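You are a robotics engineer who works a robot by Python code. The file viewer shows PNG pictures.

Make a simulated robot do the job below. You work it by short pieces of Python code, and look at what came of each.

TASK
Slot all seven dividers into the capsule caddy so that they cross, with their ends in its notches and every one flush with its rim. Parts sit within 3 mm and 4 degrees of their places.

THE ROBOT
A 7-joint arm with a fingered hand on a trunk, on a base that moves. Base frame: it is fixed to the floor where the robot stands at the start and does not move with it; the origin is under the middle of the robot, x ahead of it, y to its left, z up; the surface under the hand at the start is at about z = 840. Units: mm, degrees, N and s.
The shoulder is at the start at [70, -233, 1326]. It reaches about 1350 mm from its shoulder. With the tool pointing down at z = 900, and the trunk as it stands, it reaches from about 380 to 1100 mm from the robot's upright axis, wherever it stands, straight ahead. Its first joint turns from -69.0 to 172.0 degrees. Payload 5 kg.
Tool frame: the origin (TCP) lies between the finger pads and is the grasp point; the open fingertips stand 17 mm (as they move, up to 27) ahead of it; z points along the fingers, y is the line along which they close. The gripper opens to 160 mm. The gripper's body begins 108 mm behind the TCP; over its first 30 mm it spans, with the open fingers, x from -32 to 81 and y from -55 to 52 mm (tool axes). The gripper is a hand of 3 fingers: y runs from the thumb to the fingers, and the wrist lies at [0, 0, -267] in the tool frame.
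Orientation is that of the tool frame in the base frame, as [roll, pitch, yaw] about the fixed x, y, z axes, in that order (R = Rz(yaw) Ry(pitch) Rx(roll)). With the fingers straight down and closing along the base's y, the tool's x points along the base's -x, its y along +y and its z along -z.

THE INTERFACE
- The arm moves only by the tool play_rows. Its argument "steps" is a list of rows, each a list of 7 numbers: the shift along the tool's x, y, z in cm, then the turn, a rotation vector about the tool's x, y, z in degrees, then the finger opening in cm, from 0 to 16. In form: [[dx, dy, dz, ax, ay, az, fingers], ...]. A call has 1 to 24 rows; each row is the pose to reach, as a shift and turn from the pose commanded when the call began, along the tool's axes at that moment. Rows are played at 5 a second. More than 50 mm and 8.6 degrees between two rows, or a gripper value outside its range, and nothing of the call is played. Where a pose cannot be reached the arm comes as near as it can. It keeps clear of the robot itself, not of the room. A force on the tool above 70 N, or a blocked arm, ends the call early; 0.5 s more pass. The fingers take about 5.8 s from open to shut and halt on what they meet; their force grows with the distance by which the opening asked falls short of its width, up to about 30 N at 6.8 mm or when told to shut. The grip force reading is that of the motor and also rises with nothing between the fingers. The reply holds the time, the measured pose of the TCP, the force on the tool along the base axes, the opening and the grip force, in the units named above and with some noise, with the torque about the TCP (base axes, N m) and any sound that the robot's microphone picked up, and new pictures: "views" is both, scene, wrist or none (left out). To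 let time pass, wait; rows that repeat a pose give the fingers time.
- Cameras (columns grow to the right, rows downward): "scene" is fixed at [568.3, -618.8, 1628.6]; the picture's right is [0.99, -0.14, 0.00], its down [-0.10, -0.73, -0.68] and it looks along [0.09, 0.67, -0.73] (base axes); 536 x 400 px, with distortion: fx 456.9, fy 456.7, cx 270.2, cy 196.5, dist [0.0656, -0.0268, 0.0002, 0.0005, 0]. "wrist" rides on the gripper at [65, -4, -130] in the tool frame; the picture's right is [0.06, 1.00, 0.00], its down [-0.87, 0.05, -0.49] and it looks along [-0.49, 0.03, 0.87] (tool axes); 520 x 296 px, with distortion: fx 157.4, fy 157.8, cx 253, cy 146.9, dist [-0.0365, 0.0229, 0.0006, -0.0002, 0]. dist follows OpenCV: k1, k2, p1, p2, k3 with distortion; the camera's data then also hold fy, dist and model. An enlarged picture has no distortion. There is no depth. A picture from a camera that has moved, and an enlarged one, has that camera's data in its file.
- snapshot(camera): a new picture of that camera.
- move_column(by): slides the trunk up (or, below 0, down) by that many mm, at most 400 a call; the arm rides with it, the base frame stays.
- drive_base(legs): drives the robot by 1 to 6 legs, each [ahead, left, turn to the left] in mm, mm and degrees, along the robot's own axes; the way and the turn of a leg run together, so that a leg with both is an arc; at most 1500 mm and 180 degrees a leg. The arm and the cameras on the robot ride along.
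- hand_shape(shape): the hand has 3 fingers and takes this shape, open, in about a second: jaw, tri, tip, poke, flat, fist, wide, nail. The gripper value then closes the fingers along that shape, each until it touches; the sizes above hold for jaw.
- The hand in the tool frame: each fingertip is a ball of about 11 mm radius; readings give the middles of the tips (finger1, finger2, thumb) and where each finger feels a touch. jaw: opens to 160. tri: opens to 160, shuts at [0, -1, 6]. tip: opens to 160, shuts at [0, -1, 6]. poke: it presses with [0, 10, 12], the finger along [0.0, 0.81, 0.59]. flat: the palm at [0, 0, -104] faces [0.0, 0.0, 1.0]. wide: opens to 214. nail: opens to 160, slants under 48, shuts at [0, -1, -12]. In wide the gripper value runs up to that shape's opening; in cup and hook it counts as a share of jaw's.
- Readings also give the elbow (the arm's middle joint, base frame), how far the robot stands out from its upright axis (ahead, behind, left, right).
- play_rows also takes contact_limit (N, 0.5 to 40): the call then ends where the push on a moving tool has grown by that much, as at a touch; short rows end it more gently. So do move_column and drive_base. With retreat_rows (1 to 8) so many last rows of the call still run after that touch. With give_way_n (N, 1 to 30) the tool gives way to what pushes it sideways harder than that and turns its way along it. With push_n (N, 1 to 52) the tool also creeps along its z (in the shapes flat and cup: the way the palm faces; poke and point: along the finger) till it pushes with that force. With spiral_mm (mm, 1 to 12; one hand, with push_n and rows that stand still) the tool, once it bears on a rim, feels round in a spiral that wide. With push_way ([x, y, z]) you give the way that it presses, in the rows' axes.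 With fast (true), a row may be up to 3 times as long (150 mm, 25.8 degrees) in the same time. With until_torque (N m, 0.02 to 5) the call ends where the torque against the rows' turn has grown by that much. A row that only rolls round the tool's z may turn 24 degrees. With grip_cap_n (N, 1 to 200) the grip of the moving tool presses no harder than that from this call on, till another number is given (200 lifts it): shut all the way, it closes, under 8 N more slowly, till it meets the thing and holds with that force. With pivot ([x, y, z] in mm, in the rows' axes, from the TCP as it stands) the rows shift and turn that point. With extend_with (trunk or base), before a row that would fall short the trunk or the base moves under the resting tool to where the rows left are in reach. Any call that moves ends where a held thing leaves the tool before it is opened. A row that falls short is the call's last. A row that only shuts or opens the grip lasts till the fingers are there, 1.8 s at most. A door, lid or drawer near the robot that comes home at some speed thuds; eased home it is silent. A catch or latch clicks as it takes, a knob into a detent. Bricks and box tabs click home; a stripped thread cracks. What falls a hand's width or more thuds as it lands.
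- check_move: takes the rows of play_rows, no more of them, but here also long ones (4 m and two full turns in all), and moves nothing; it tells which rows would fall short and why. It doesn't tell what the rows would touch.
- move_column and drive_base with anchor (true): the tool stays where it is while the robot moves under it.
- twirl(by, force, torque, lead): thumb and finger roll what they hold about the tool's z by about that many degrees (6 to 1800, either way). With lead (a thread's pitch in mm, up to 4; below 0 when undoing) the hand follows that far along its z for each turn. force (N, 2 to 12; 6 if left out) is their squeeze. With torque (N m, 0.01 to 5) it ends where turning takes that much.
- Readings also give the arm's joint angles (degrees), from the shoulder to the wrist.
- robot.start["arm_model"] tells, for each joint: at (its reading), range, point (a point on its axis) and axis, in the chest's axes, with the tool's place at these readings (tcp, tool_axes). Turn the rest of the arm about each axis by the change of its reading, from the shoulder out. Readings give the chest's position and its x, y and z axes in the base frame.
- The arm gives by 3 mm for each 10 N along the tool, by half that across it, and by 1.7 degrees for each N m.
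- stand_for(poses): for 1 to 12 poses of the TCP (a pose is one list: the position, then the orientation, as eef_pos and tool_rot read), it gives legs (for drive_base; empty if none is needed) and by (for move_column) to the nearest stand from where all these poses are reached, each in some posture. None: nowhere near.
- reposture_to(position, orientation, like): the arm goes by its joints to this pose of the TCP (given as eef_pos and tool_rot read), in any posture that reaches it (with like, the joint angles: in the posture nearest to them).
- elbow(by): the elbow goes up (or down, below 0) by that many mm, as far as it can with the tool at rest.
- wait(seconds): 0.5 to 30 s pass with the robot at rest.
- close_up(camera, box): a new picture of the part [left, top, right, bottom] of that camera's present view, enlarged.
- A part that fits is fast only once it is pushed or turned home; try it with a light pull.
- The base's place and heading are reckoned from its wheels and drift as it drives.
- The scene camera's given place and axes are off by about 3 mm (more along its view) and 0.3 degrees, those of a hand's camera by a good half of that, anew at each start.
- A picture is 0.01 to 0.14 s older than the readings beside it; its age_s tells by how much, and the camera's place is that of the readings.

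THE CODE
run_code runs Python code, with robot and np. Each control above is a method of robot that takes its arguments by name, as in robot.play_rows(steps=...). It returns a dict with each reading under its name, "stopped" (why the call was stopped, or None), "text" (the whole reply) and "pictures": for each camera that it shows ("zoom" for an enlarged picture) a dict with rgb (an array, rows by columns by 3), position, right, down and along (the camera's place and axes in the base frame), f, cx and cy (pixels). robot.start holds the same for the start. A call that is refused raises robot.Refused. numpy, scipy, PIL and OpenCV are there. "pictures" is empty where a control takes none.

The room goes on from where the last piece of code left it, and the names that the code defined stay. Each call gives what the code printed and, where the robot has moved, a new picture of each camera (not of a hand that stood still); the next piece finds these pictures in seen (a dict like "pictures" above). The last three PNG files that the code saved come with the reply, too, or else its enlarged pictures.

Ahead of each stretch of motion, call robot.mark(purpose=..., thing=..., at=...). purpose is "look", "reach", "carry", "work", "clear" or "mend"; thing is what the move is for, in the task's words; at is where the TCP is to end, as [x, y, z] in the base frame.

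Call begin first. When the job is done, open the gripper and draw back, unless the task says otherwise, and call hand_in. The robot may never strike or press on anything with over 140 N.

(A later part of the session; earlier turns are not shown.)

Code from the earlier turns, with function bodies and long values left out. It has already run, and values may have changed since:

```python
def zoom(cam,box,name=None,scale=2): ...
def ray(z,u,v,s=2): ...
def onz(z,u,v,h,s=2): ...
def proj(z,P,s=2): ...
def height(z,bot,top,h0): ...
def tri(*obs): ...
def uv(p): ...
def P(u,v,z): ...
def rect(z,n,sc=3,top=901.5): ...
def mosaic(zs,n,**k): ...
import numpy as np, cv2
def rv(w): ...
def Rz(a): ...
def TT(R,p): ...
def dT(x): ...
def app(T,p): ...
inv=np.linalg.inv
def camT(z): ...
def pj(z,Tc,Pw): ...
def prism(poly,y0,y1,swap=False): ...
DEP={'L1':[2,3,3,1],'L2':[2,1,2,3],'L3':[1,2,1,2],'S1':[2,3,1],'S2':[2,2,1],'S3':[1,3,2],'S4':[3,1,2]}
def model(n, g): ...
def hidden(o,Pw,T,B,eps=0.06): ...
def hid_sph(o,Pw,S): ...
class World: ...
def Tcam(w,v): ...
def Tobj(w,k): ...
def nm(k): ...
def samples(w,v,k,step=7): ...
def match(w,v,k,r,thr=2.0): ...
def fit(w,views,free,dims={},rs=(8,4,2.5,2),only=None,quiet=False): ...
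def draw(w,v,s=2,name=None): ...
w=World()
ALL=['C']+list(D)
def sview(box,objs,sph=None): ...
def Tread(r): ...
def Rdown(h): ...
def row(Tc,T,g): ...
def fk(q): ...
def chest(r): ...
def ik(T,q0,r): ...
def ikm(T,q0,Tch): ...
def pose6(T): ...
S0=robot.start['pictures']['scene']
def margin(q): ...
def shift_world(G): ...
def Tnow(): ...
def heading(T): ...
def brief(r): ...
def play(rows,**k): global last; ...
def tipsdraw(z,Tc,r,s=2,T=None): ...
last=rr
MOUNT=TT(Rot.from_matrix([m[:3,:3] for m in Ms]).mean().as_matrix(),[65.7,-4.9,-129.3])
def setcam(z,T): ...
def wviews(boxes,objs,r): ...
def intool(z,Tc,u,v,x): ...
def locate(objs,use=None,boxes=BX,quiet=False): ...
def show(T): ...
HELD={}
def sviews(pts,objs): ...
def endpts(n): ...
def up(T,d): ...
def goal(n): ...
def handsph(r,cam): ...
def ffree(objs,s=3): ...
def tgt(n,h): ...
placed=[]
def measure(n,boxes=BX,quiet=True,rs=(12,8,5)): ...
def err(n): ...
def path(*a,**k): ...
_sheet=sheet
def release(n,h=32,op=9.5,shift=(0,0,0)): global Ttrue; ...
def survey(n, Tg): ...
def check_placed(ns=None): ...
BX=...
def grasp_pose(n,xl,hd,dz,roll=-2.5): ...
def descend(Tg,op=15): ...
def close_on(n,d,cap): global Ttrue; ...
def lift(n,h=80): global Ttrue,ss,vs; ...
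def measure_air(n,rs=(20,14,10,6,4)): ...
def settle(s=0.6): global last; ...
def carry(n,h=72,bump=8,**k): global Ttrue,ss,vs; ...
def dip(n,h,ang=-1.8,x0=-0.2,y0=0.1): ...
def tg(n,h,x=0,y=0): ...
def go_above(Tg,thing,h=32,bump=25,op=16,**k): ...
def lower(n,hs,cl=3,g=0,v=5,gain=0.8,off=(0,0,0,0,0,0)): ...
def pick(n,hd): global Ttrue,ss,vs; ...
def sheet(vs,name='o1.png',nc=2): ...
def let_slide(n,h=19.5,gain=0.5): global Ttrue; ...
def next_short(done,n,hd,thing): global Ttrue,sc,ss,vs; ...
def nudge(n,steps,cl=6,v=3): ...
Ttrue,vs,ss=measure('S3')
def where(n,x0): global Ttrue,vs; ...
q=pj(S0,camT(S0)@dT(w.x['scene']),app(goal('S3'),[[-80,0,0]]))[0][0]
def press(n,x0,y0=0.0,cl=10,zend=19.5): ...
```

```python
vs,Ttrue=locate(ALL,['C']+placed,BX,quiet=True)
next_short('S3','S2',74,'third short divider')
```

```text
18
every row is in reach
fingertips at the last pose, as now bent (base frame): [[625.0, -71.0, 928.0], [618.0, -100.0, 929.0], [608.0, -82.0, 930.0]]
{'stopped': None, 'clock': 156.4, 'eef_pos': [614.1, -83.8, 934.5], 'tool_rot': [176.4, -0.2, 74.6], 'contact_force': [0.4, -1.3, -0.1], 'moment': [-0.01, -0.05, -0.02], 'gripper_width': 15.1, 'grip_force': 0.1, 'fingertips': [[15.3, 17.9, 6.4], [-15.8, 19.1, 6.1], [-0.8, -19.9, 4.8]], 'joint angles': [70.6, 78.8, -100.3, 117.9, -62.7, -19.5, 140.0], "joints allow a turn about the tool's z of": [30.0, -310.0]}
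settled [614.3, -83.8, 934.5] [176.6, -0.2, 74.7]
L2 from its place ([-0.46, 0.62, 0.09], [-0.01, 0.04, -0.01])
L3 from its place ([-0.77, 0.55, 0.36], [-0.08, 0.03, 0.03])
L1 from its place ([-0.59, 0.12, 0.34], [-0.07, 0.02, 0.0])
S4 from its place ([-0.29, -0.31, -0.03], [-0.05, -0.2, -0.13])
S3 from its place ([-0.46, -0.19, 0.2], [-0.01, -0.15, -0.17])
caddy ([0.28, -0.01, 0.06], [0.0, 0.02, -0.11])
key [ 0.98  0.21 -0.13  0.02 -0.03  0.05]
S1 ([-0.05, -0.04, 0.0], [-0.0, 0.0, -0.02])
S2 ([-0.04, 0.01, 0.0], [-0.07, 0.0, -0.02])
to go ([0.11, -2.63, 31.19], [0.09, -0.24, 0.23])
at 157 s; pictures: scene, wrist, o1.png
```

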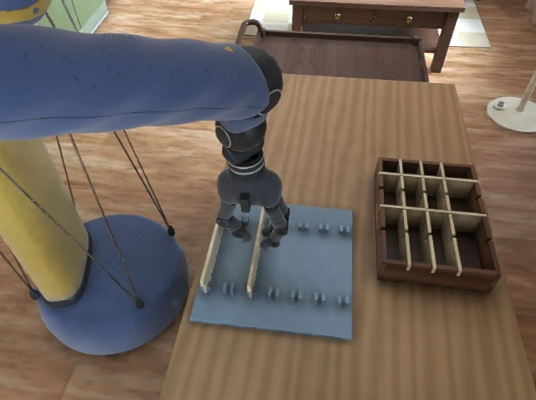

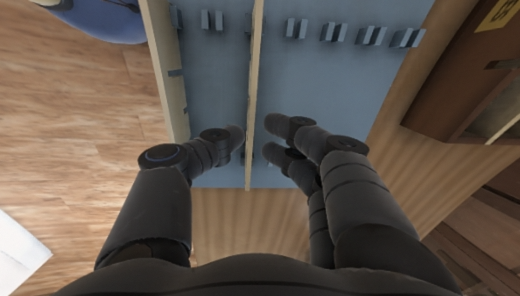

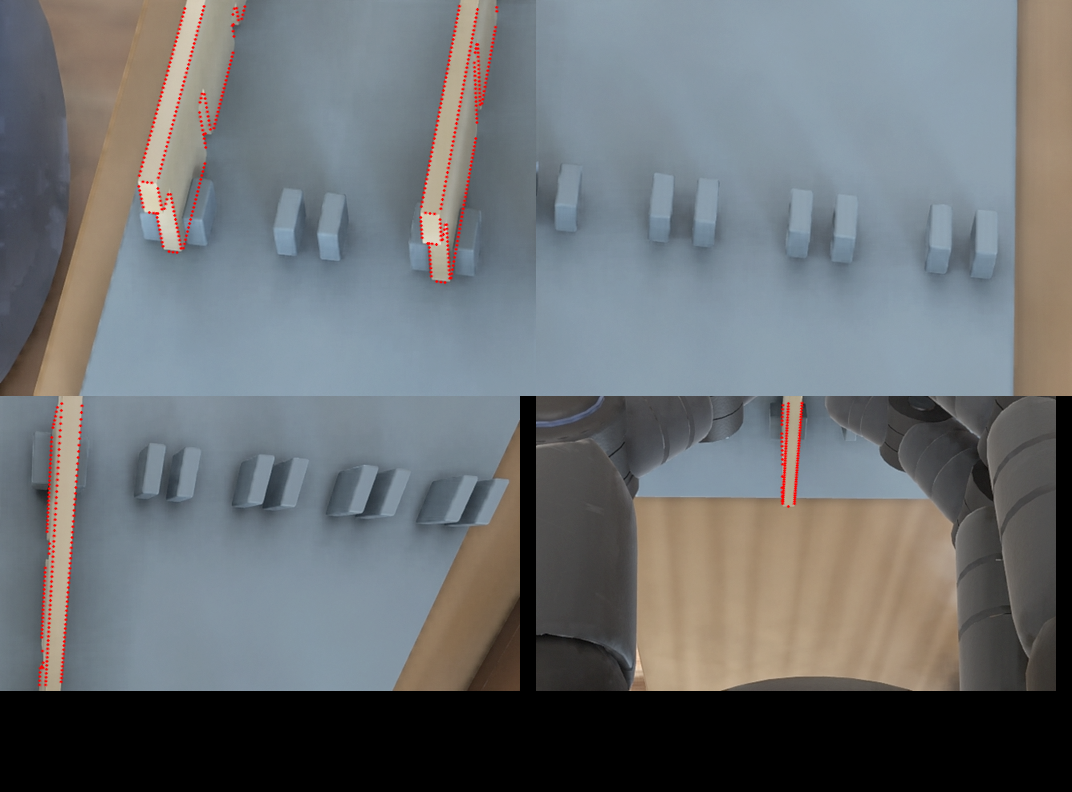

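```python
def pick(n,hd):
    global Ttrue,vs,ss
    Tg=grasp_pose(n,11,hd,0.6,roll=-3.3)
    e=(Ttrue[:3,3]-Tg[:3,3])*[1,1,0];assert np.linalg.norm(e)<5
    descend(TT(Tg[:3,:3],Tg[:3,3]+0.4*e),16);assert not last['stopped']
    Ttrue,vs,ss=survey(n,Tg);d=(inv(Ttrue)@Tg)[:3,3];print('to go',d)
    close_on(n,0.7*d,28);assert all(t is not None for t in last['touch'])
    lift(n,74)
pick('S2',74)
assert app(w.T['S2'],[[-97,0,-56],[97,0,-56]])[:,2].min()>914
carry('S2',h=65,vmax=30,wmax=7,ramp=5)
```

```text
{'stopped': None, 'clock': 158.8, 'eef_pos': [614.2, -83.7, 902.7], 'tool_rot': [176.6, -0.2, 74.2], 'contact_force': [0.2, 1.3, 0.3], 'moment': [0.02, -0.01, -0.02], 'gripper_width': 15.1, 'grip_force': 0.0, 'fingertips': [[15.3, 17.9, 6.4], [-15.8, 19.1, 6.1], [-0.8, -19.9, 4.8]], 'joint angles': [67.9, 77.4, -101.0, 115.6, -59.4, -20.5, 138.8], "joints allow a turn about the tool's z of": [30.0, -310.0]}
key [ 1.03  0.67 -0.19  0.11 -0.2  -0.  ]
S1 ([0.02, 0.0, -0.0], [0.03, 0.0, 0.01])
S2 ([-0.07, 0.03, -0.0], [-0.02, 0.0, -0.03])
to go [ 0.91 -0.23 -0.67]
{'stopped': None, 'clock': 160.6, 'eef_pos': [614.9, -83.1, 903.5], 'tool_rot': [176.7, -0.3, 74.2], 'contact_force': [0.3, -0.9, 0.0], 'mean force': [-0.11, 0.59, -0.13], 'moment': [-0.02, -0.01, -0.02], 'gripper_width': 2.1, 'grip_force': 27.6, 'fingertips': [[15.2, 10.3, 6.2], [-15.0, 10.1, 5.9], [0.2, -11.5, 3.8]], 'touch': [[15.2, 2.5, 4.6], [-15.1, 2.7, 4.7], [-0.6, -3.1, 4.5]], 'joint angles': [69.9, 77.4, -103.3, 115.6, -58.8, -20.3, 138.9], "joints allow a turn about the tool's z of": [30.0, -310.0]}
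key [0.2  1.38 0.61 0.04 0.04 0.11]
S1 ([0.12, 0.01, -0.01], [-0.0, -0.0, -0.01])
S2 ([-0.46, 1.04, 0.0], [-1.51, -0.0, -0.1])
TCP in part [12.85 -0.41  0.45]
{'stopped': None, 'clock': 162.5, 'eef_pos': [613.2, -84.0, 976.2], 'tool_rot': [176.6, -0.4, 74.1], 'contact_force': [-0.5, -0.1, 0.2], 'moment': [0.0, -0.02, -0.01], 'gripper_width': 2.1, 'grip_force': 27.7, 'fingertips': [[15.2, 10.3, 6.2], [-15.0, 10.1, 5.9], [0.2, -11.5, 3.8]], 'touch': [[14.8, 2.8, 4.7], [-15.0, 3.3, 5.6], [0.6, -2.9, 5.0]], 'joint angles': [73.8, 80.5, -98.7, 120.6, -67.4, -17.5, 142.6], "joints allow a turn about the tool's z of": [30.0, -310.0]}
n 730 med 0.24 in 0.88
  S2 [0.01, 0.01, -0.03, -0.0, -0.02, 0.0] sd [0.13, 0.03, 0.22, 0.05, 0.12, 0.02]
key [ 0.73 -0.87 -0.54 -0.13  0.02  0.  ] change in grip ([0.4, -0.06, 0.51], [-0.15, -0.3, 0.03]) TCP in part [12.45 -0.36 -0.13]
low corners [[ 642.53   22.35  919.83]
 [ 589.66 -165.33  921.18]]
17
every row is in reach
fingertips at the last pose, as now bent (base frame): [[974.0, -96.0, 964.0], [1003.0, -104.0, 964.0], [982.0, -121.0, 964.0]]
{'stopped': None, 'clock': 166.4, 'eef_pos': [985.5, -109.7, 969.5], 'tool_rot': [175.1, -1.0, 164.1], 'contact_force': [0.0, 0.2, -0.5], 'moment': [-0.01, 0.01, -0.02], 'gripper_width': 2.1, 'grip_force': 27.5, 'fingertips': [[15.2, 10.3, 6.2], [-15.0, 10.1, 5.9], [0.2, -11.5, 3.8]], 'touch': [[15.1, 2.6, 5.7], [-14.8, 3.8, 4.6], [-0.3, -2.8, 4.8]], 'joint angles': [84.0, 47.2, -106.3, 61.8, -67.7, 10.3, 32.1], "joints allow a turn about the tool's z of": [150.0, -220.0]}
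settled [985.7, -109.5, 969.4] [175.1, -0.9, 164.1]
n 1136 med 0.17 in 0.93
  S2 [0.03, 0.03, -0.09, 0.01, -0.0, 0.02] sd [0.04, 0.04, 0.06, 0.06, 0.04, 0.03]
{'t': np.float64(5.95)}
key [-1.34  0.05 -0.11 -0.04 -0.08 -0.01] caddy moved ([-0.03, -0.03, -0.0], [0.0, 0.0, -0.03])
change in grip ([0.08, -0.0, 0.3], [-0.25, 0.08, -0.02]) TCP in part [12.37 -0.35 -0.41]
S2 from its place ([1.09, 1.46, 64.85], [-0.59, 0.25, 0.07]) lower corners [[-96.64, 0.76, 9.28], [98.34, 1.0, 8.43]]
at 167 s; pictures: scene, wrist, o1.png
```

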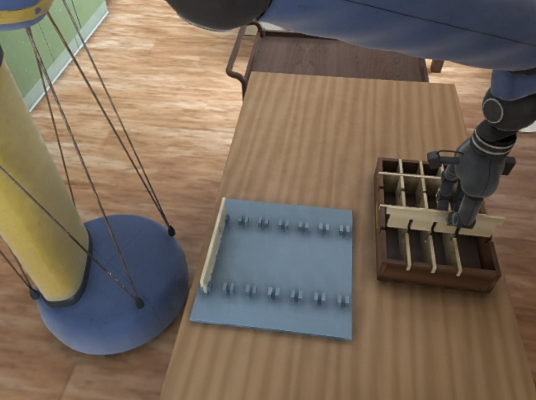

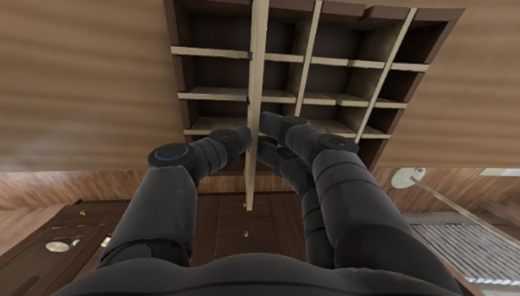

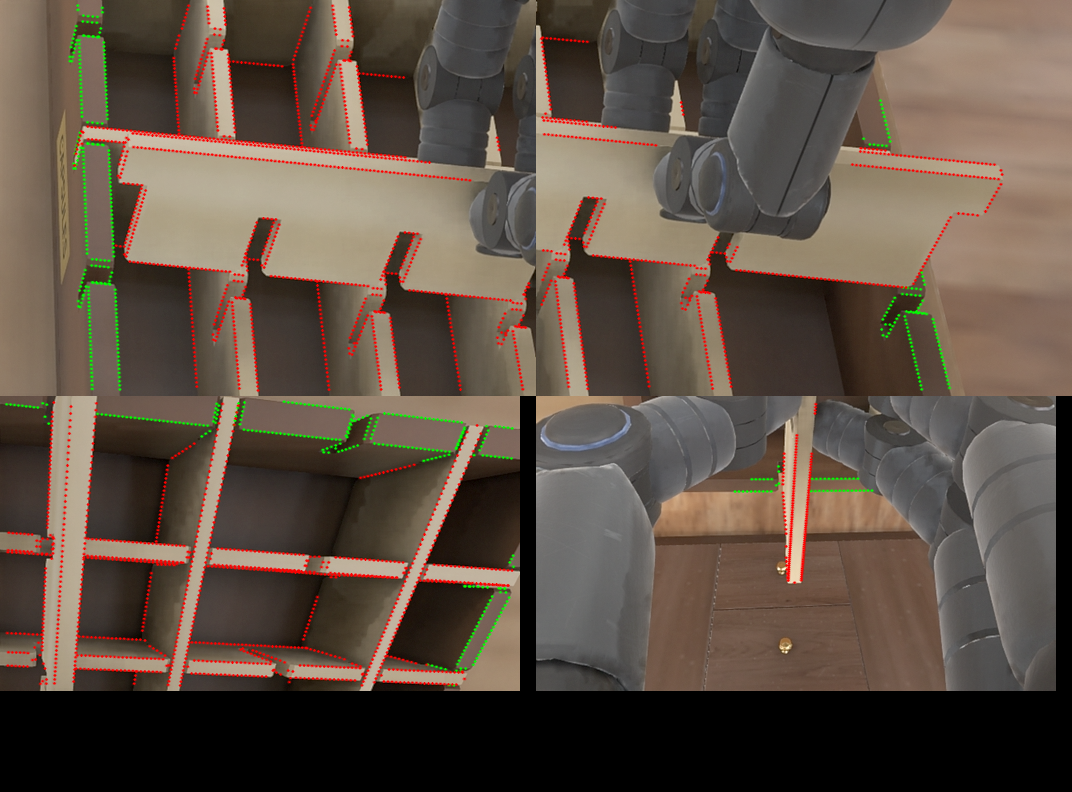

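```python
OFF=(0.0,-0.4,0,0,0,0)
lower('S2',[58,45],gain=0.65,v=4,cl=4,off=OFF);Ttrue,vs,ss=measure('S2')
```

```text
{'stopped': None, 'clock': 168.7, 'eef_pos': [986.1, -111.2, 949.5], 'tool_rot': [174.5, -0.6, 164.0], 'contact_force': [-1.0, 0.2, 0.0], 'moment': [0.03, 0.07, -0.04], 'gripper_width': 2.7, 'grip_force': 28.5, 'fingertips': [[15.2, 10.3, 6.2], [-13.7, 9.9, 4.6], [0.2, -11.5, 3.8]], 'touch': [[15.1, 3.7, 5.4], [-15.6, 2.7, 5.1], [-0.1, -2.7, 5.3]], 'joint angles': [82.3, 47.0, -105.9, 61.0, -66.0, 10.2, 31.8], "joints allow a turn about the tool's z of": [150.0, -220.0]}
n 1110 med 0.13 in 0.96
  S2 [0.04, 0.03, -0.03, -0.04, 0.03, 0.02] sd [0.04, 0.04, 0.06, 0.06, 0.04, 0.03]
{'t': np.float64(5.92)}
key [-0.27 -1.05 -0.77 -0.05 -0.04 -0.09] caddy moved ([-0.0, 0.06, -0.0], [0.0, 0.0, 0.01])
change in grip ([-0.07, -0.04, 0.14], [-0.04, -0.33, -0.37]) TCP in part [12.43 -0.23 -0.62]
S2 from its place ([0.53, 0.92, 45.18], [-0.04, -0.4, -0.34]) lower corners [[-96.57, 1.46, -11.5], [98.4, 0.31, -10.14]]
at 169 s; pictures: scene, wrist, o1.png
```

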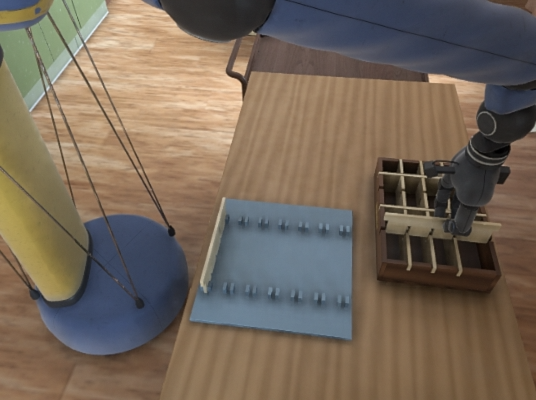

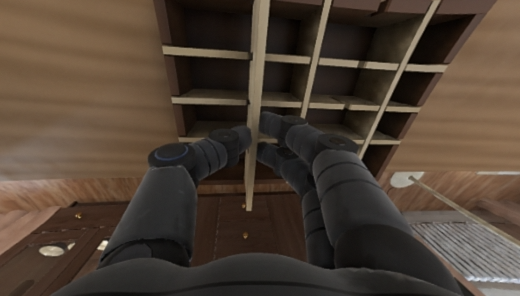

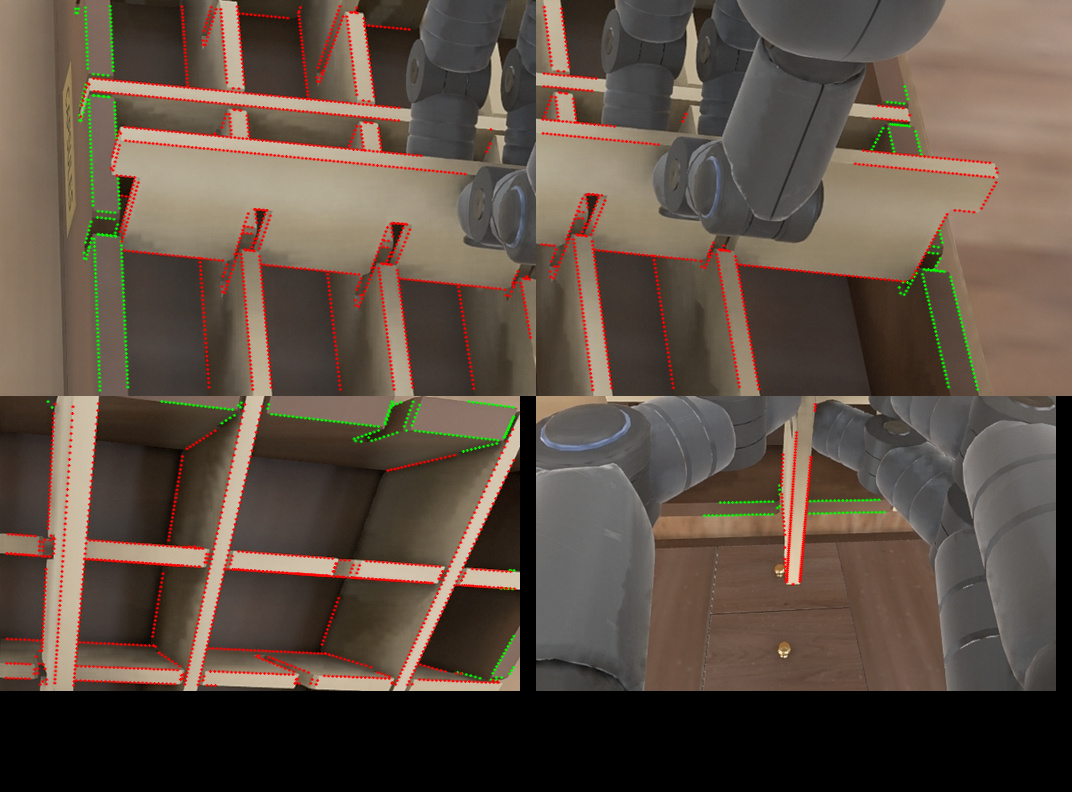

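```python
nudge('S2',[(-0.65,-1.0,-1.5,0,0,0.05),(-0.65,-1.0,-24,0,0,0.05)],v=3,cl=5);Ttrue,vs,ss=measure('S2')
```

```text
{'stopped': None, 'clock': 171.3, 'eef_pos': [983.9, -111.3, 923.5], 'tool_rot': [174.5, -0.6, 164.1], 'contact_force': [-0.5, -0.7, -1.8], 'moment': [0.01, -0.02, 0.01], 'gripper_width': 2.7, 'grip_force': 27.6, 'fingertips': [[15.2, 10.3, 6.2], [-15.3, 10.4, 6.5], [0.2, -11.5, 3.8]], 'touch': [[14.9, 3.3, 4.1], [-14.6, 3.1, 5.1], [-0.2, -3.0, 4.7]], 'joint angles': [80.5, 46.3, -105.8, 59.3, -64.5, 10.3, 31.0], "joints allow a turn about the tool's z of": [150.0, -220.0]}
n 954 med 0.12 in 0.97
  S2 [0.02, 0.01, -0.01, 0.0, 0.03, 0.01] sd [0.05, 0.04, 0.07, 0.06, 0.05, 0.03]
{'t': np.float64(5.98)}
key [-1.07  0.83 -1.23 -0.04 -0.05 -0.04] caddy moved ([0.03, -0.04, -0.0], [0.0, -0.0, -0.01])
change in grip ([-0.06, -0.14, -0.0], [0.47, 0.0, 0.38]) TCP in part [12.49 -0.18 -0.62]
S2 from its place ([-0.18, -0.75, 20.4], [0.45, -0.38, 0.11]) lower corners [[-97.3, -0.49, -36.24], [97.69, -0.13, -34.94]]
at 171 s; pictures: scene, wrist, o1.png
```

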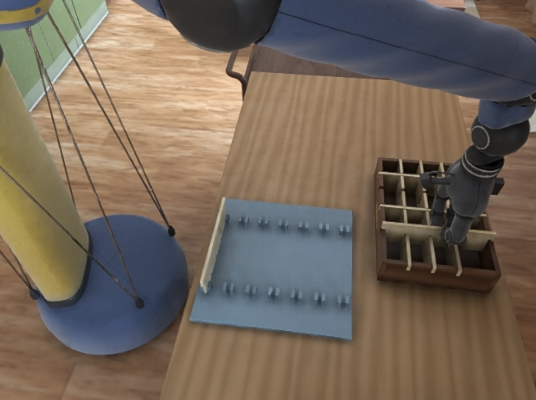

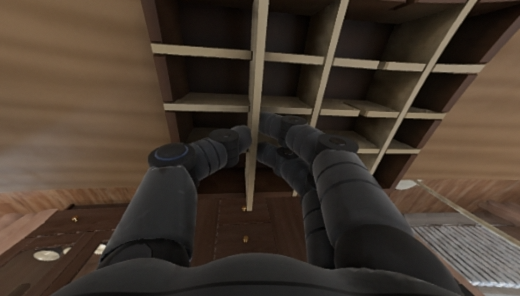

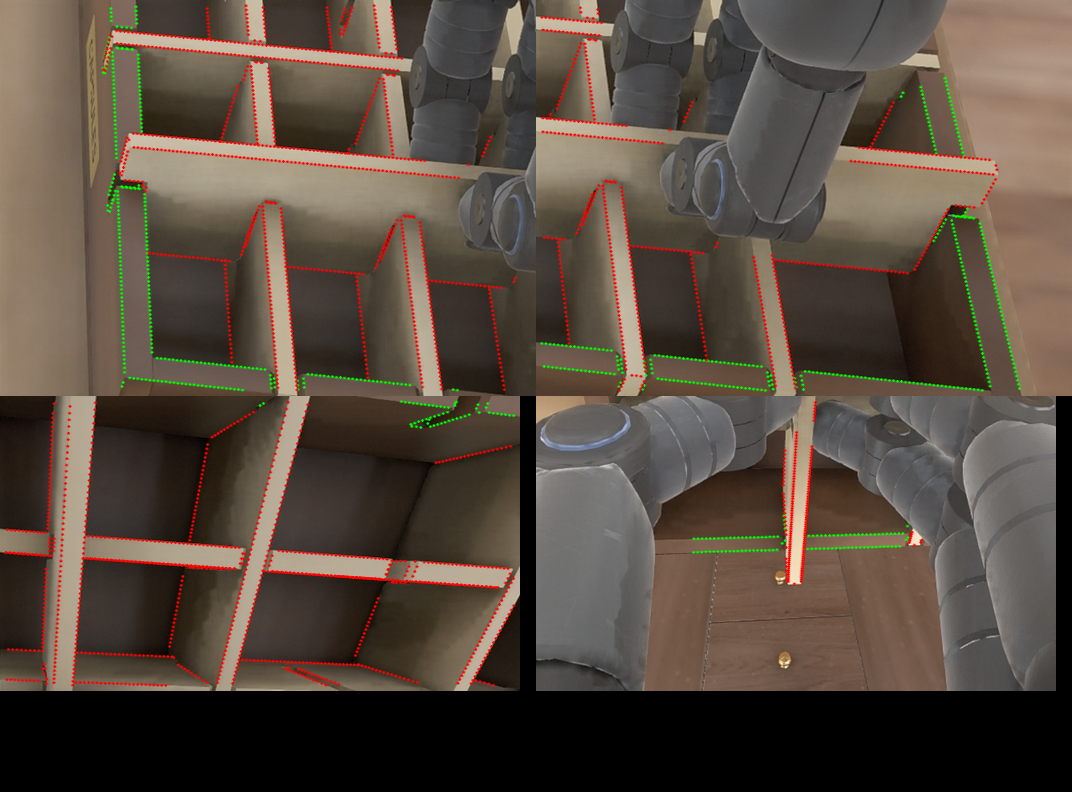

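```python
OFF=(-0.1,0.0,0,0,-0.3,0)
sc=let_slide('S2',h=20.5,gain=0.6)
```

```text
{'stopped': None, 'clock': 172.4, 'eef_pos': [983.0, -113.8, 924.8], 'tool_rot': [175.1, -0.6, 164.1], 'contact_force': [0.5, 0.6, 0.6], 'mean force': [-0.04, 0.17, 0.03], 'moment': [0.01, 0.0, 0.0], 'gripper_width': 15.4, 'grip_force': 0.0, 'fingertips': [[15.0, 18.0, 5.9], [-15.0, 16.6, 6.2], [0.1, -18.8, 5.2]], 'joint angles': [80.6, 46.2, -105.9, 59.5, -64.7, 9.8, 31.2], "joints allow a turn about the tool's z of": [150.0, -220.0]}
at 172 s; pictures: scene, wrist, o1.png
```

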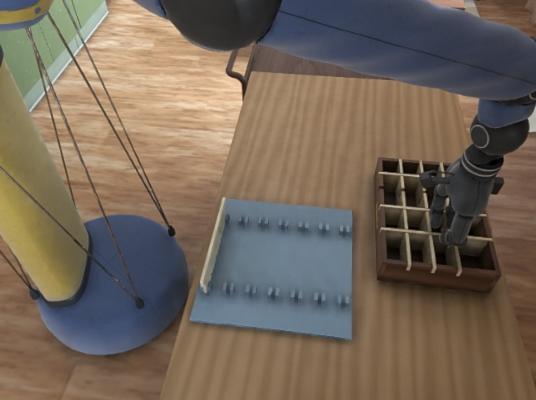

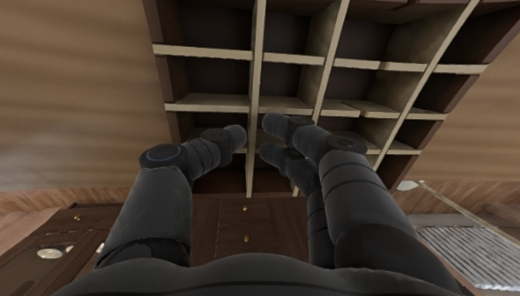

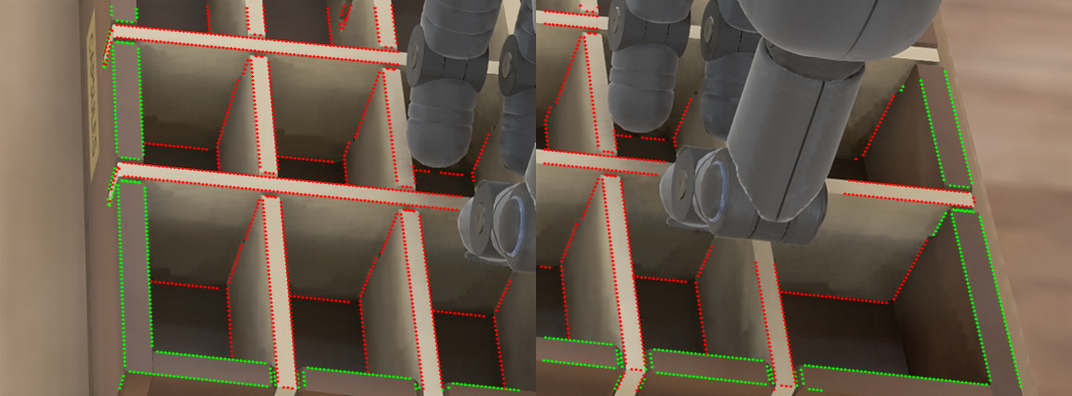

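```python
next_short('S2','S1',254,'last short divider')
```

```text
20
every row is in reach
fingertips at the last pose, as now bent (base frame): [[514.0, -47.0, 932.0], [523.0, -18.0, 932.0], [553.0, -42.0, 931.0]]
{'stopped': None, 'clock': 176.8, 'eef_pos': [536.5, -36.6, 938.2], 'tool_rot': [176.6, 0.0, -105.3], 'contact_force': [-0.4, 0.6, -0.4], 'moment': [0.0, 0.0, 0.0], 'gripper_width': 16.5, 'grip_force': 0.1, 'fingertips': [[15.0, 18.0, 5.9], [-14.4, 18.2, 6.1], [0.5, -19.6, 5.3]], 'joint angles': [85.2, 77.7, -119.4, 124.9, -63.6, -17.1, -31.9], "joints allow a turn about the tool's z of": [200.0, -140.0]}
settled [536.7, -36.7, 938.1] [176.5, -0.1, -105.4]
L2 from its place ([-0.46, 0.47, 0.14], [-0.02, 0.04, 0.0])
L3 from its place ([-0.9, 0.57, 0.52], [-0.09, 0.04, -0.02])
L1 from its place ([-0.77, 0.12, 0.49], [-0.06, 0.04, -0.03])
S4 from its place ([-0.33, -0.3, -0.05], [-0.05, -0.27, -0.22])
S3 from its place ([-0.55, -0.36, 0.37], [0.03, -0.16, -0.19])
S2 from its place ([-0.4, -0.06, -0.04], [0.77, -0.13, -0.1])
caddy ([0.29, -0.0, 0.06], [0.0, 0.02, -0.1])
key [-0.47 -2.66 -1.38 -0.08 -0.05 -0.1 ]
S1 ([-0.14, 0.03, -0.0], [-0.07, 0.0, 0.03])
to go ([-1.55, -0.71, 34.66], [0.11, -0.03, 0.25])
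at 177 s; pictures: scene, wrist, o1.png
```

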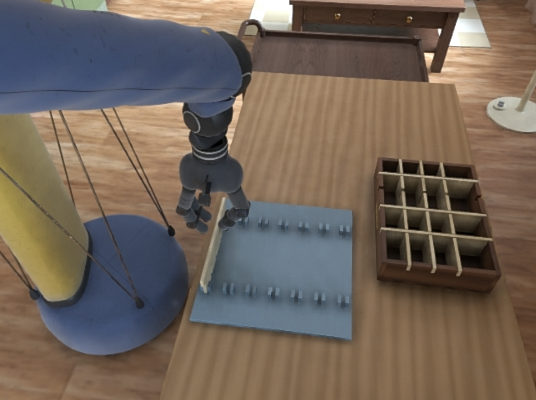

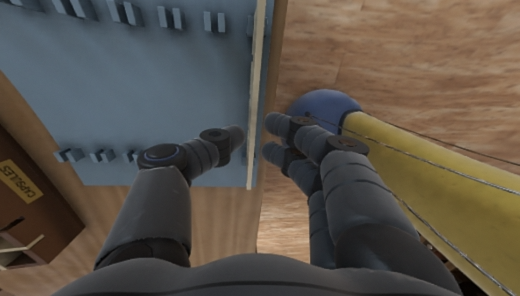

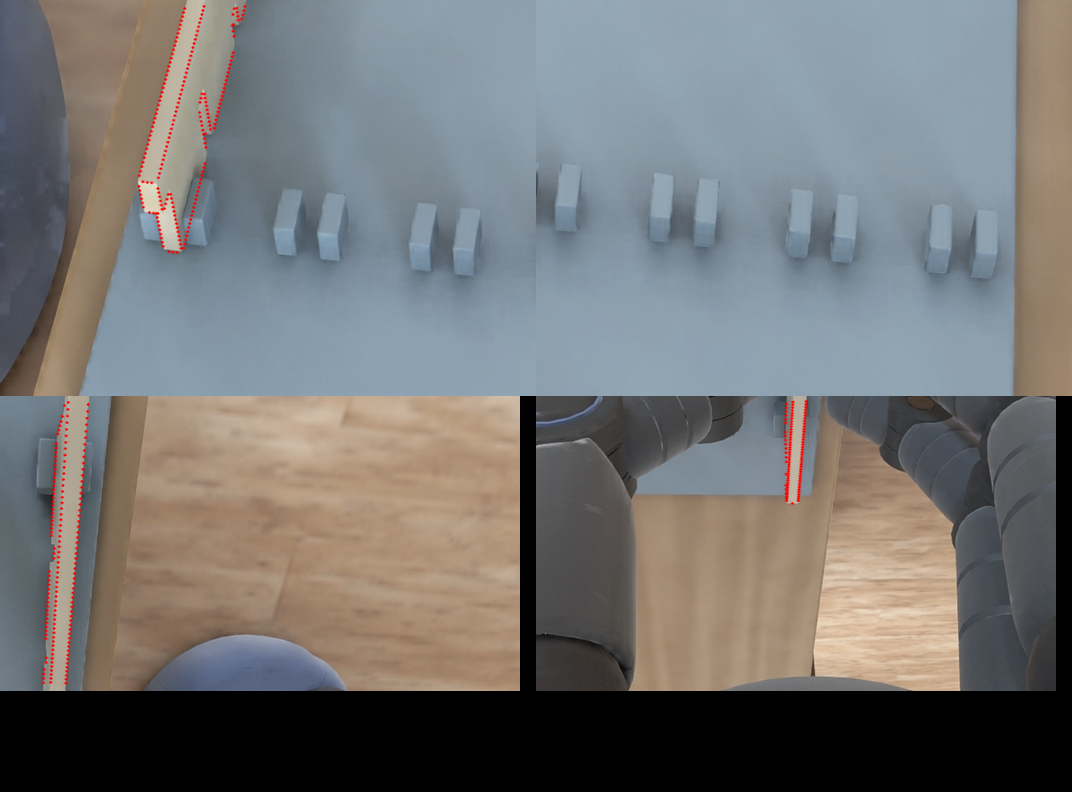

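```python
Tg=grasp_pose('S1',11,254,0.3,roll=-3.3)
e=(Ttrue[:3,3]-Tg[:3,3])*[1,1,0]
descend(TT(Tg[:3,:3],Tg[:3,3]+0.4*e+[0,0,0.7]),16);assert not last['stopped']
Ttrue,vs,ss=survey('S1',Tg);d=(inv(Ttrue)@Tg)[:3,3];d2=(inv(Tread(last))@Tg)[:3,3];print('to go',d,d2)
assert np.abs(d-d2).max()<3
close_on('S1',0.7*np.array([(d[0]+d2[0])/2,d[1],(d[2]+d2[2])/2]),28);assert all(t is not None for t in last['touch'])
lift('S1',74)
```

```text
{'stopped': None, 'clock': 179.3, 'eef_pos': [535.0, -36.8, 902.9], 'tool_rot': [176.4, -0.2, -105.9], 'contact_force': [-0.4, -0.4, -0.2], 'moment': [0.02, 0.01, 0.03], 'gripper_width': 16.5, 'grip_force': 0.1, 'fingertips': [[15.0, 18.0, 5.9], [-14.4, 18.2, 6.1], [0.5, -19.6, 5.3]], 'joint angles': [81.6, 76.0, -120.0, 122.5, -59.7, -18.6, -33.0], "joints allow a turn about the tool's z of": [200.0, -140.0]}
key [ 0.38 -1.09 -0.99  0.05  0.13  0.01]
S1 ([0.02, -0.03, -0.0], [0.09, 0.0, -0.01])
to go [-0.27 -1.59 -0.29] [ 1.31 -0.98 -0.56]
{'stopped': None, 'clock': 180.7, 'eef_pos': [535.1, -36.2, 903.3], 'tool_rot': [176.4, -0.1, -105.9], 'contact_force': [-0.6, -0.1, 0.2], 'mean force': [-0.13, 0.09, 0.13], 'moment': [-0.03, -0.01, 0.0], 'gripper_width': 6.3, 'grip_force': 28.1, 'fingertips': [[14.8, 12.2, 4.9], [-15.7, 11.3, 4.4], [-0.4, -11.8, 3.0]], 'touch': [[15.1, 3.9, 5.0], [-14.6, 4.8, 4.1], [0.1, -1.9, 4.1]], 'joint angles': [81.6, 76.1, -119.9, 122.4, -59.7, -18.5, -33.1], "joints allow a turn about the tool's z of": [200.0, -140.0]}
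key [-0.1  -2.8  -1.01  0.09 -0.08 -0.07]
S1 ([0.29, 1.68, -0.0], [-1.98, -0.01, 0.19])
TCP in part [ 9.49 -1.03 -0.47]
{'stopped': None, 'clock': 182.8, 'eef_pos': [534.0, -38.3, 978.2], 'tool_rot': [176.5, 0.1, -105.8], 'contact_force': [-0.1, 0.8, 0.6], 'moment': [0.0, -0.03, -0.01], 'gripper_width': 6.3, 'grip_force': 28.3, 'fingertips': [[14.8, 12.2, 4.9], [-15.7, 11.3, 4.4], [-0.4, -11.8, 3.0]], 'touch': [[14.4, 4.3, 4.4], [-15.0, 3.9, 3.7], [-0.2, -1.9, 3.6]], 'joint angles': [88.2, 79.7, -117.1, 127.9, -68.6, -14.8, -29.3], "joints allow a turn about the tool's z of": [200.0, -140.0]}
n 707 med 0.34 in 0.77
  S1 [0.05, -0.04, 0.02, 0.04, -0.09, -0.02] sd [0.17, 0.07, 0.27, 0.06, 0.14, 0.04]
key [ 1.04  0.63 -0.45  0.18 -0.21  0.07] change in grip ([2.86, 0.66, -5.8], [-0.25, -0.52, 0.06]) TCP in part [ 6.68 -1.72  5.27]
low corners [[ 506.75 -138.29  916.37]
 [ 558.5    49.69  918.37]]
at 183 s; pictures: scene, wrist, o1.png
```

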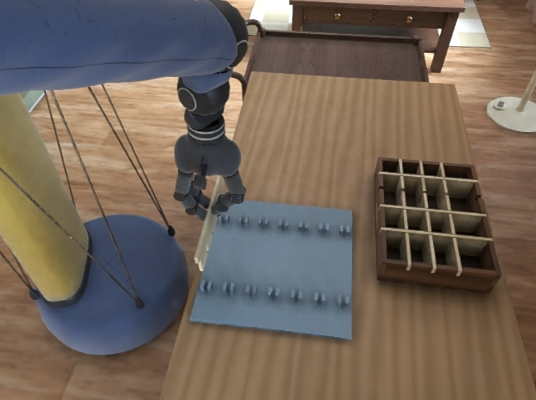

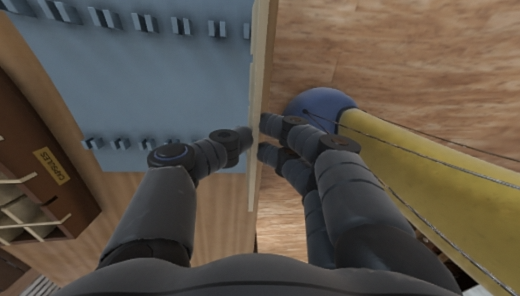

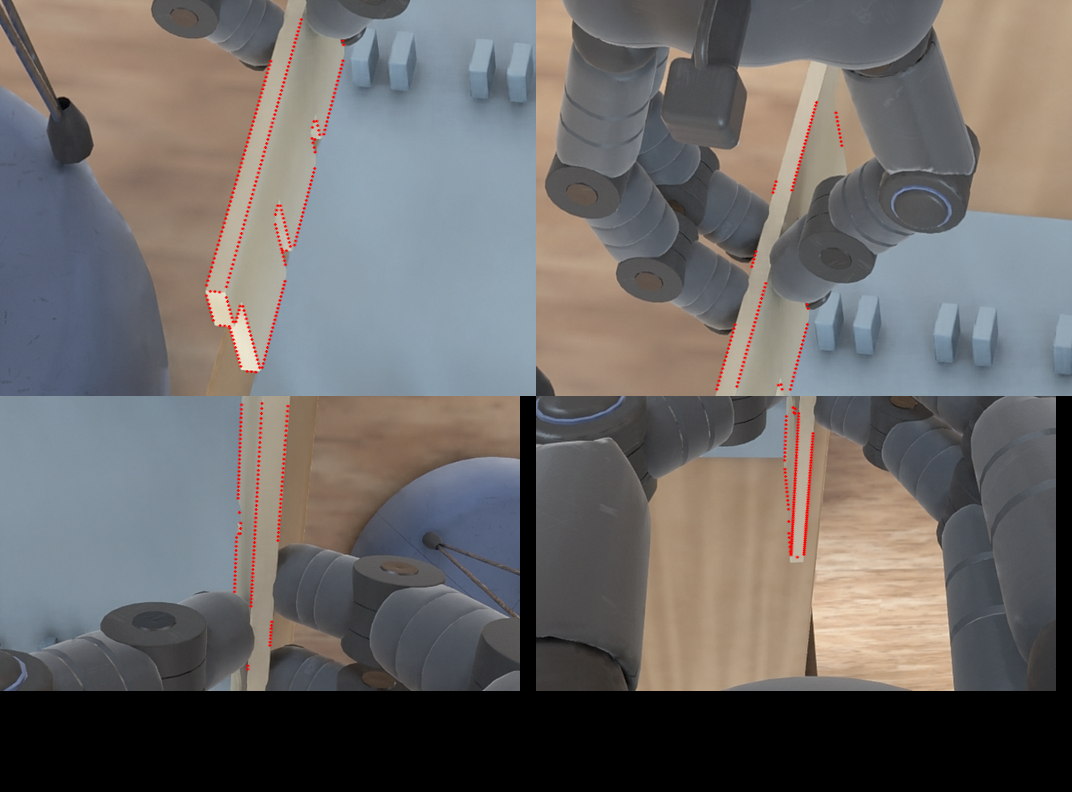

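```python
key=vs[0]['key'];w.T['S1']=w.T['S1']@TT(np.eye(3),[-3.2,-0.4,5.5])
fit(w,ss,{'S1':[0.7,0.5]},rs=(8,5,3),only=['S1'])
fit(w,vs+ss,{'S1':[2,1],key:[2,0.3]},rs=(8,5,3,2))
Ttrue=Tcam(w,vs[0])@inv(MOUNT);HELD['S1']=inv(Ttrue)@w.T['S1'];print(inv(HELD['S1']),app(w.T['S1'],[[-97,0,-56],[97,0,-56]]))
_sheet(ss+[vs[5],vs[2]])
```

```text
n 220 med 0.15 in 0.98
  S1 [-0.18, -1.31, -0.53, 0.32, 0.03, 0.03] sd [0.39, 0.18, 0.55, 0.08, 0.14, 0.05]
n 1298 med 0.21 in 0.93
  S1 [-0.16, -0.0, 0.15, -0.1, 0.07, 0.02] sd [0.27, 0.13, 0.38, 0.06, 0.11, 0.04]
  k72 [-0.11, -0.14, -0.25, 0.1, -0.15, -0.02] sd [0.17, 0.24, 0.31, 0.03, 0.04, 0.03]
[[-1.    0.01 -0.01  9.85]
 [ 0.01  1.    0.09 -1.  ]
 [ 0.01  0.09 -1.   -0.4 ]
 [ 0.    0.    0.    1.  ]] [[ 507.23 -141.74  921.69]
 [ 558.57   45.34  923.33]]
at 183 s; pictures: o1.png
```

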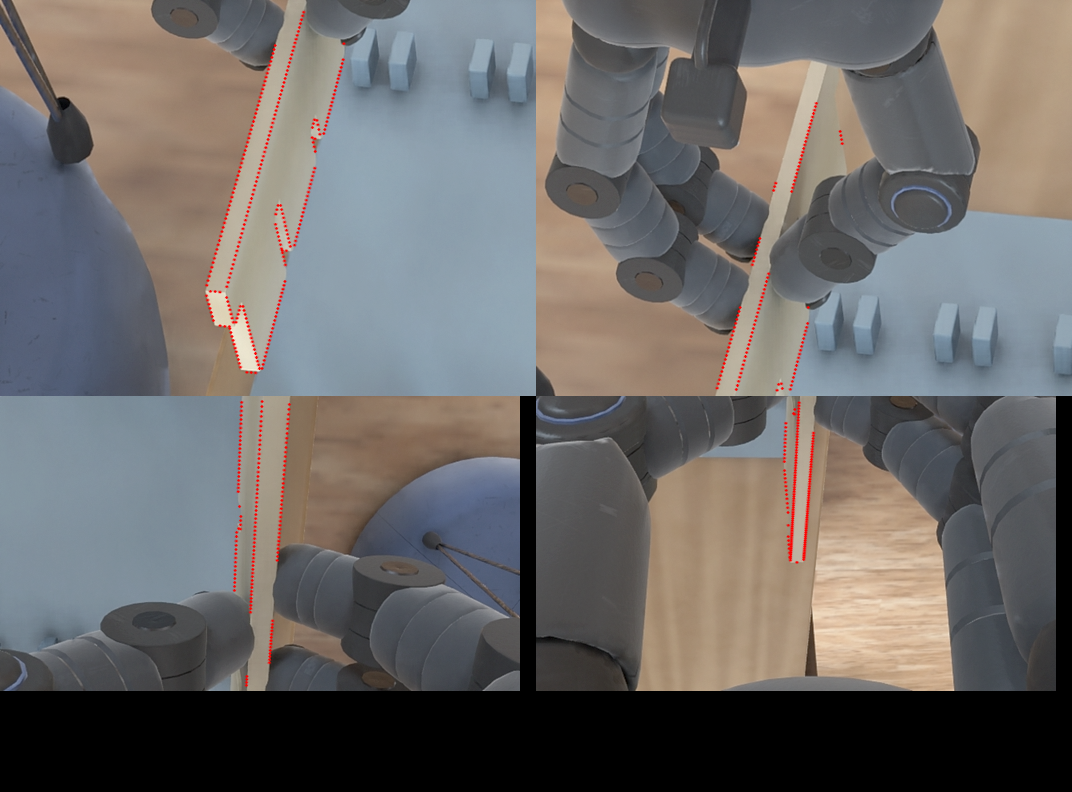

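```python
carry('S1',h=65,vmax=32,wmax=7,ramp=5)
```

```text
20
every row is in reach
fingertips at the last pose, as now bent (base frame): [[1003.0, 17.0, 965.0], [1032.0, 9.0, 965.0], [1011.0, -8.0, 965.0]]
{'stopped': None, 'clock': 187.2, 'eef_pos': [1011.7, 1.5, 968.6], 'tool_rot': [174.6, -0.3, 163.8], 'contact_force': [0.2, -0.8, -0.8], 'moment': [-0.01, -0.01, -0.05], 'gripper_width': 6.4, 'grip_force': 27.9, 'fingertips': [[14.8, 12.2, 4.9], [-15.7, 11.3, 4.4], [-0.4, -11.8, 3.0]], 'touch': [[15.0, 2.6, 3.9], [-15.0, 3.6, 3.8], [-0.2, -1.7, 4.9]], 'joint angles': [83.2, 41.8, -103.9, 65.1, -67.6, 7.0, 40.5], "joints allow a turn about the tool's z of": [140.0, -230.0]}
settled [1011.7, 1.7, 968.6] [174.6, -0.2, 163.8]
n 1118 med 0.15 in 0.94
  S1 [0.05, 0.02, -0.02, -0.0, 0.02, 0.02] sd [0.05, 0.04, 0.05, 0.06, 0.04, 0.03]
{'t': np.float64(5.97)}
key [ 0.04  1.3  -0.25  0.    0.07  0.01] caddy moved ([-0.12, -0.04, 0.0], [-0.0, 0.0, -0.04])
change in grip ([-0.28, -0.12, -0.04], [-0.35, -0.09, 0.46]) TCP in part [10.13 -0.96 -0.38]
S1 from its place ([-1.2, 1.65, 64.73], [-0.31, -0.41, 0.64]) lower corners [[-98.28, 0.26, 8.04], [96.69, 2.44, 9.42]]
at 188 s; pictures: scene, wrist, o1.png
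```

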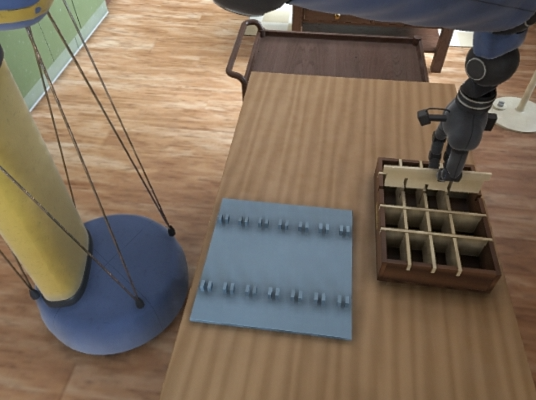

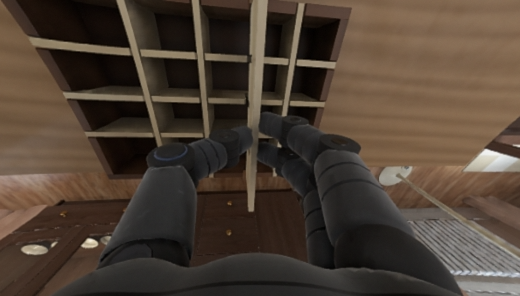

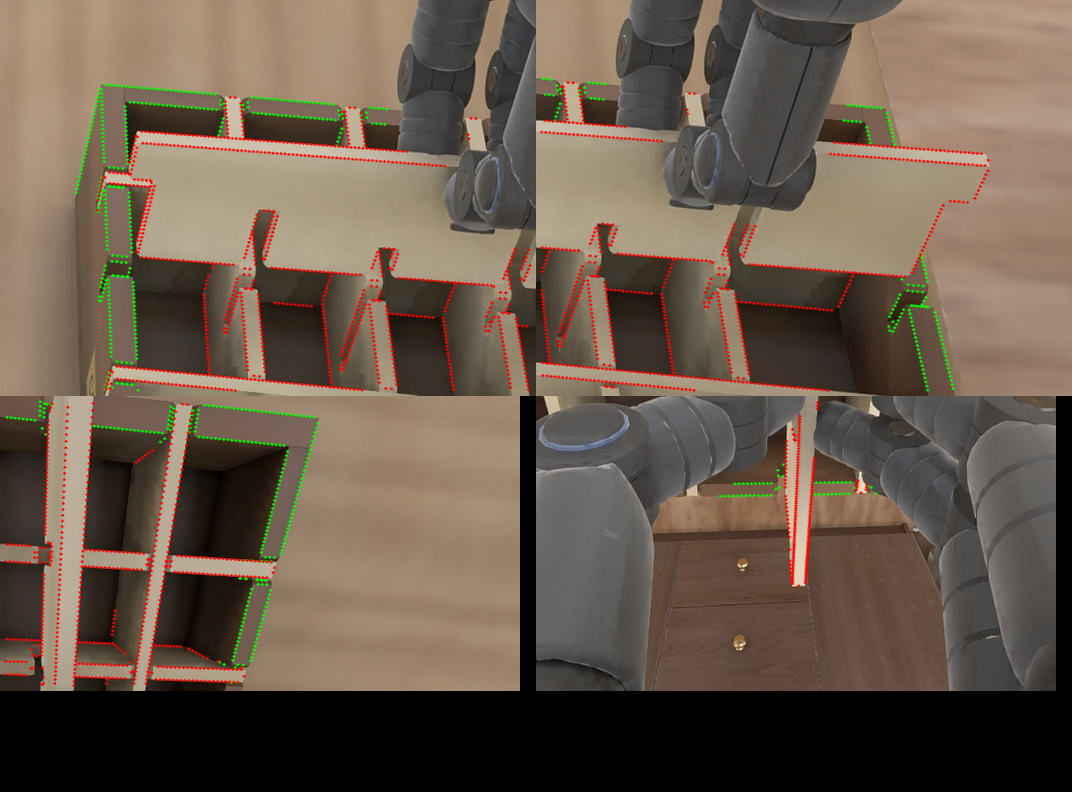

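```python
OFF=(0.0,-0.4,0,0,-0.1,0)
lower('S1',[58,45],gain=0.7,v=4,cl=4,off=OFF);Ttrue,vs,ss=measure('S1')
```

```text
{'stopped': None, 'clock': 189.4, 'eef_pos': [1015.6, 1.0, 947.9], 'tool_rot': [174.3, -0.6, 163.3], 'contact_force': [-0.3, -0.8, -0.4], 'moment': [-0.03, -0.02, -0.02], 'gripper_width': 6.4, 'grip_force': 28.5, 'fingertips': [[14.8, 12.2, 4.9], [-15.7, 11.3, 4.4], [-0.4, -11.8, 3.0]], 'touch': [[15.0, 3.7, 4.7], [-15.1, 3.8, 4.7], [-0.2, -1.9, 4.7]], 'joint angles': [82.5, 40.8, -105.5, 63.3, -65.9, 8.2, 40.6], "joints allow a turn about the tool's z of": [140.0, -230.0]}
n 1089 med 0.13 in 0.97
  S1 [0.06, 0.03, -0.03, -0.02, 0.04, 0.03] sd [0.05, 0.04, 0.05, 0.06, 0.04, 0.03]
{'t': np.float64(5.95)}
key [-0.3  -0.5  -2.13  0.04 -0.12 -0.11] caddy moved ([0.0, 0.02, -0.0], [-0.0, 0.0, 0.0])
change in grip ([0.04, 0.0, 0.02], [-0.04, 0.13, 0.11]) TCP in part [10.09 -0.98 -0.38]
S1 from its place ([0.29, 1.07, 44.77], [-0.28, 0.13, 0.27]) lower corners [[-97.34, 0.34, -11.0], [97.65, 1.25, -11.46]]
at 189 s; pictures: scene, wrist, o1.png
```

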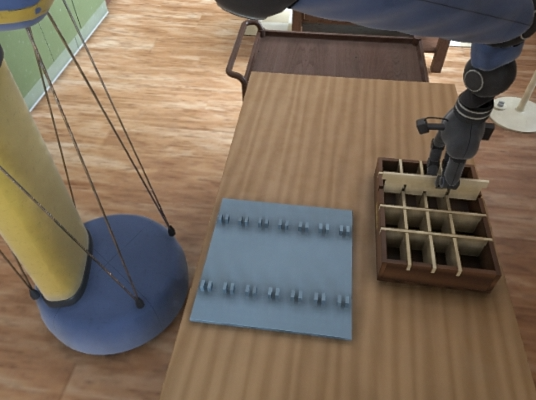

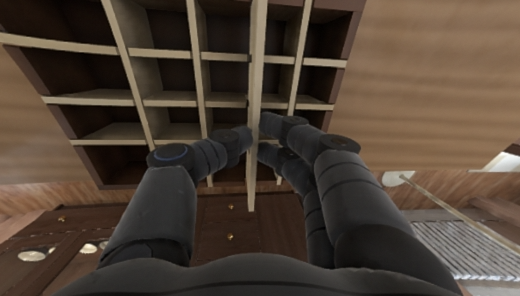

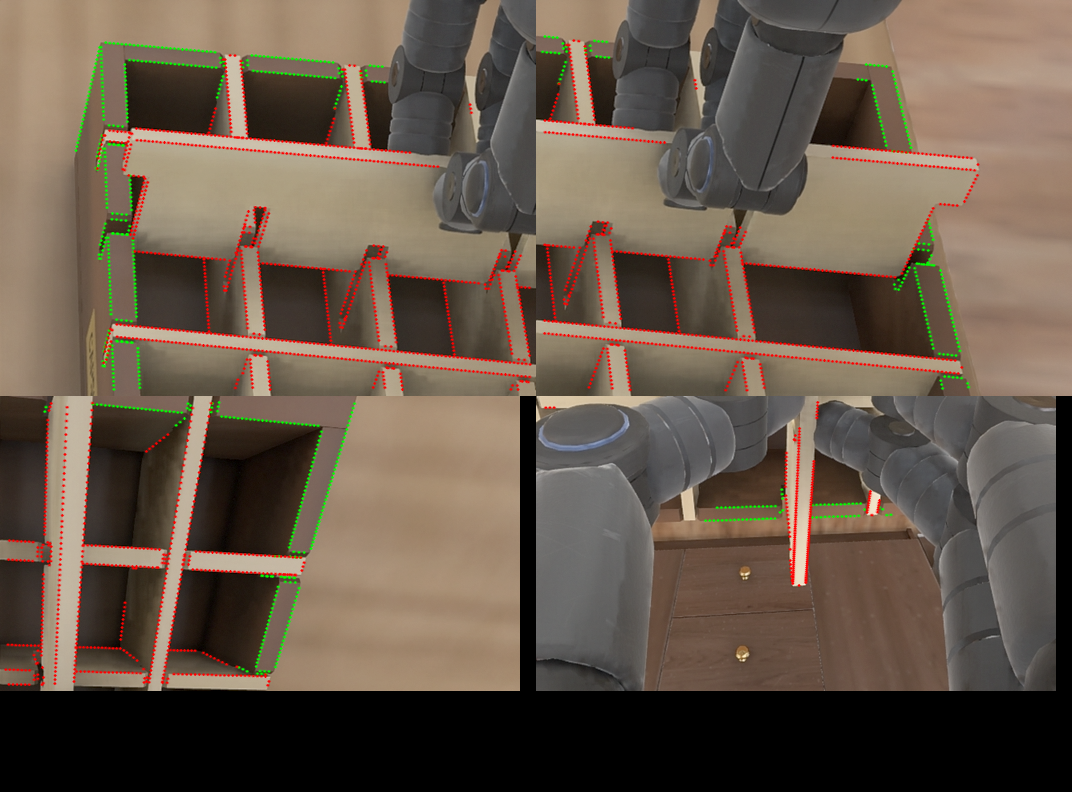

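```python
nudge('S1',[(-0.05,-1.05,-1.0,0.1,-0.05,-0.2),(-0.05,-1.05,-24,0.1,-0.05,-0.2)],v=3,cl=5);Ttrue,vs,ss=measure('S1')
```

```text
{'stopped': "stopped in row 5: the force on the tool changed by as much as was asked; the commanded pose now lies on the row's line, as far along as the tool got", 'clock': 190.9, 'eef_pos': [1015.3, -0.6, 944.1], 'tool_rot': [174.3, -0.6, 163.3], 'contact_force': [-0.7, 0.4, -0.8], 'moment': [0.04, -0.01, -0.03], 'gripper_width': 5.3, 'grip_force': 28.0, 'fingertips': [[14.8, 12.2, 4.9], [-15.7, 11.3, 4.4], [0.1, -10.3, 4.4]], 'touch': [[14.8, 3.2, 4.4], [-14.8, 4.0, 3.2], [-1.0, -2.9, 4.6]], 'joint angles': [82.2, 40.7, -105.4, 62.8, -65.7, 8.2, 40.3], "joints allow a turn about the tool's z of": [140.0, -230.0], 'stopped in row 5': "the force on the tool changed by as much as was asked; the commanded pose now lies on the row's line, as far along as the tool got"}
n 987 med 0.14 in 0.94
  S1 [0.07, 0.03, -0.03, -0.01, 0.03, 0.03] sd [0.05, 0.04, 0.06, 0.06, 0.05, 0.03]
{'t': np.float64(5.97)}
key [-0.62  0.02 -1.08  0.02 -0.13 -0.08] caddy moved ([0.04, 0.02, 0.01], [-0.0, 0.0, 0.01])
change in grip ([0.04, -0.29, -0.26], [0.63, 0.3, 0.12]) TCP in part [10.04 -0.71 -0.06]
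S1 from its place ([1.48, -1.11, 40.03], [0.36, 0.42, 0.34]) lower corners [[-96.42, -1.34, -15.26], [98.56, -0.17, -16.67]]
at 191 s; pictures: scene, wrist, o1.png
```

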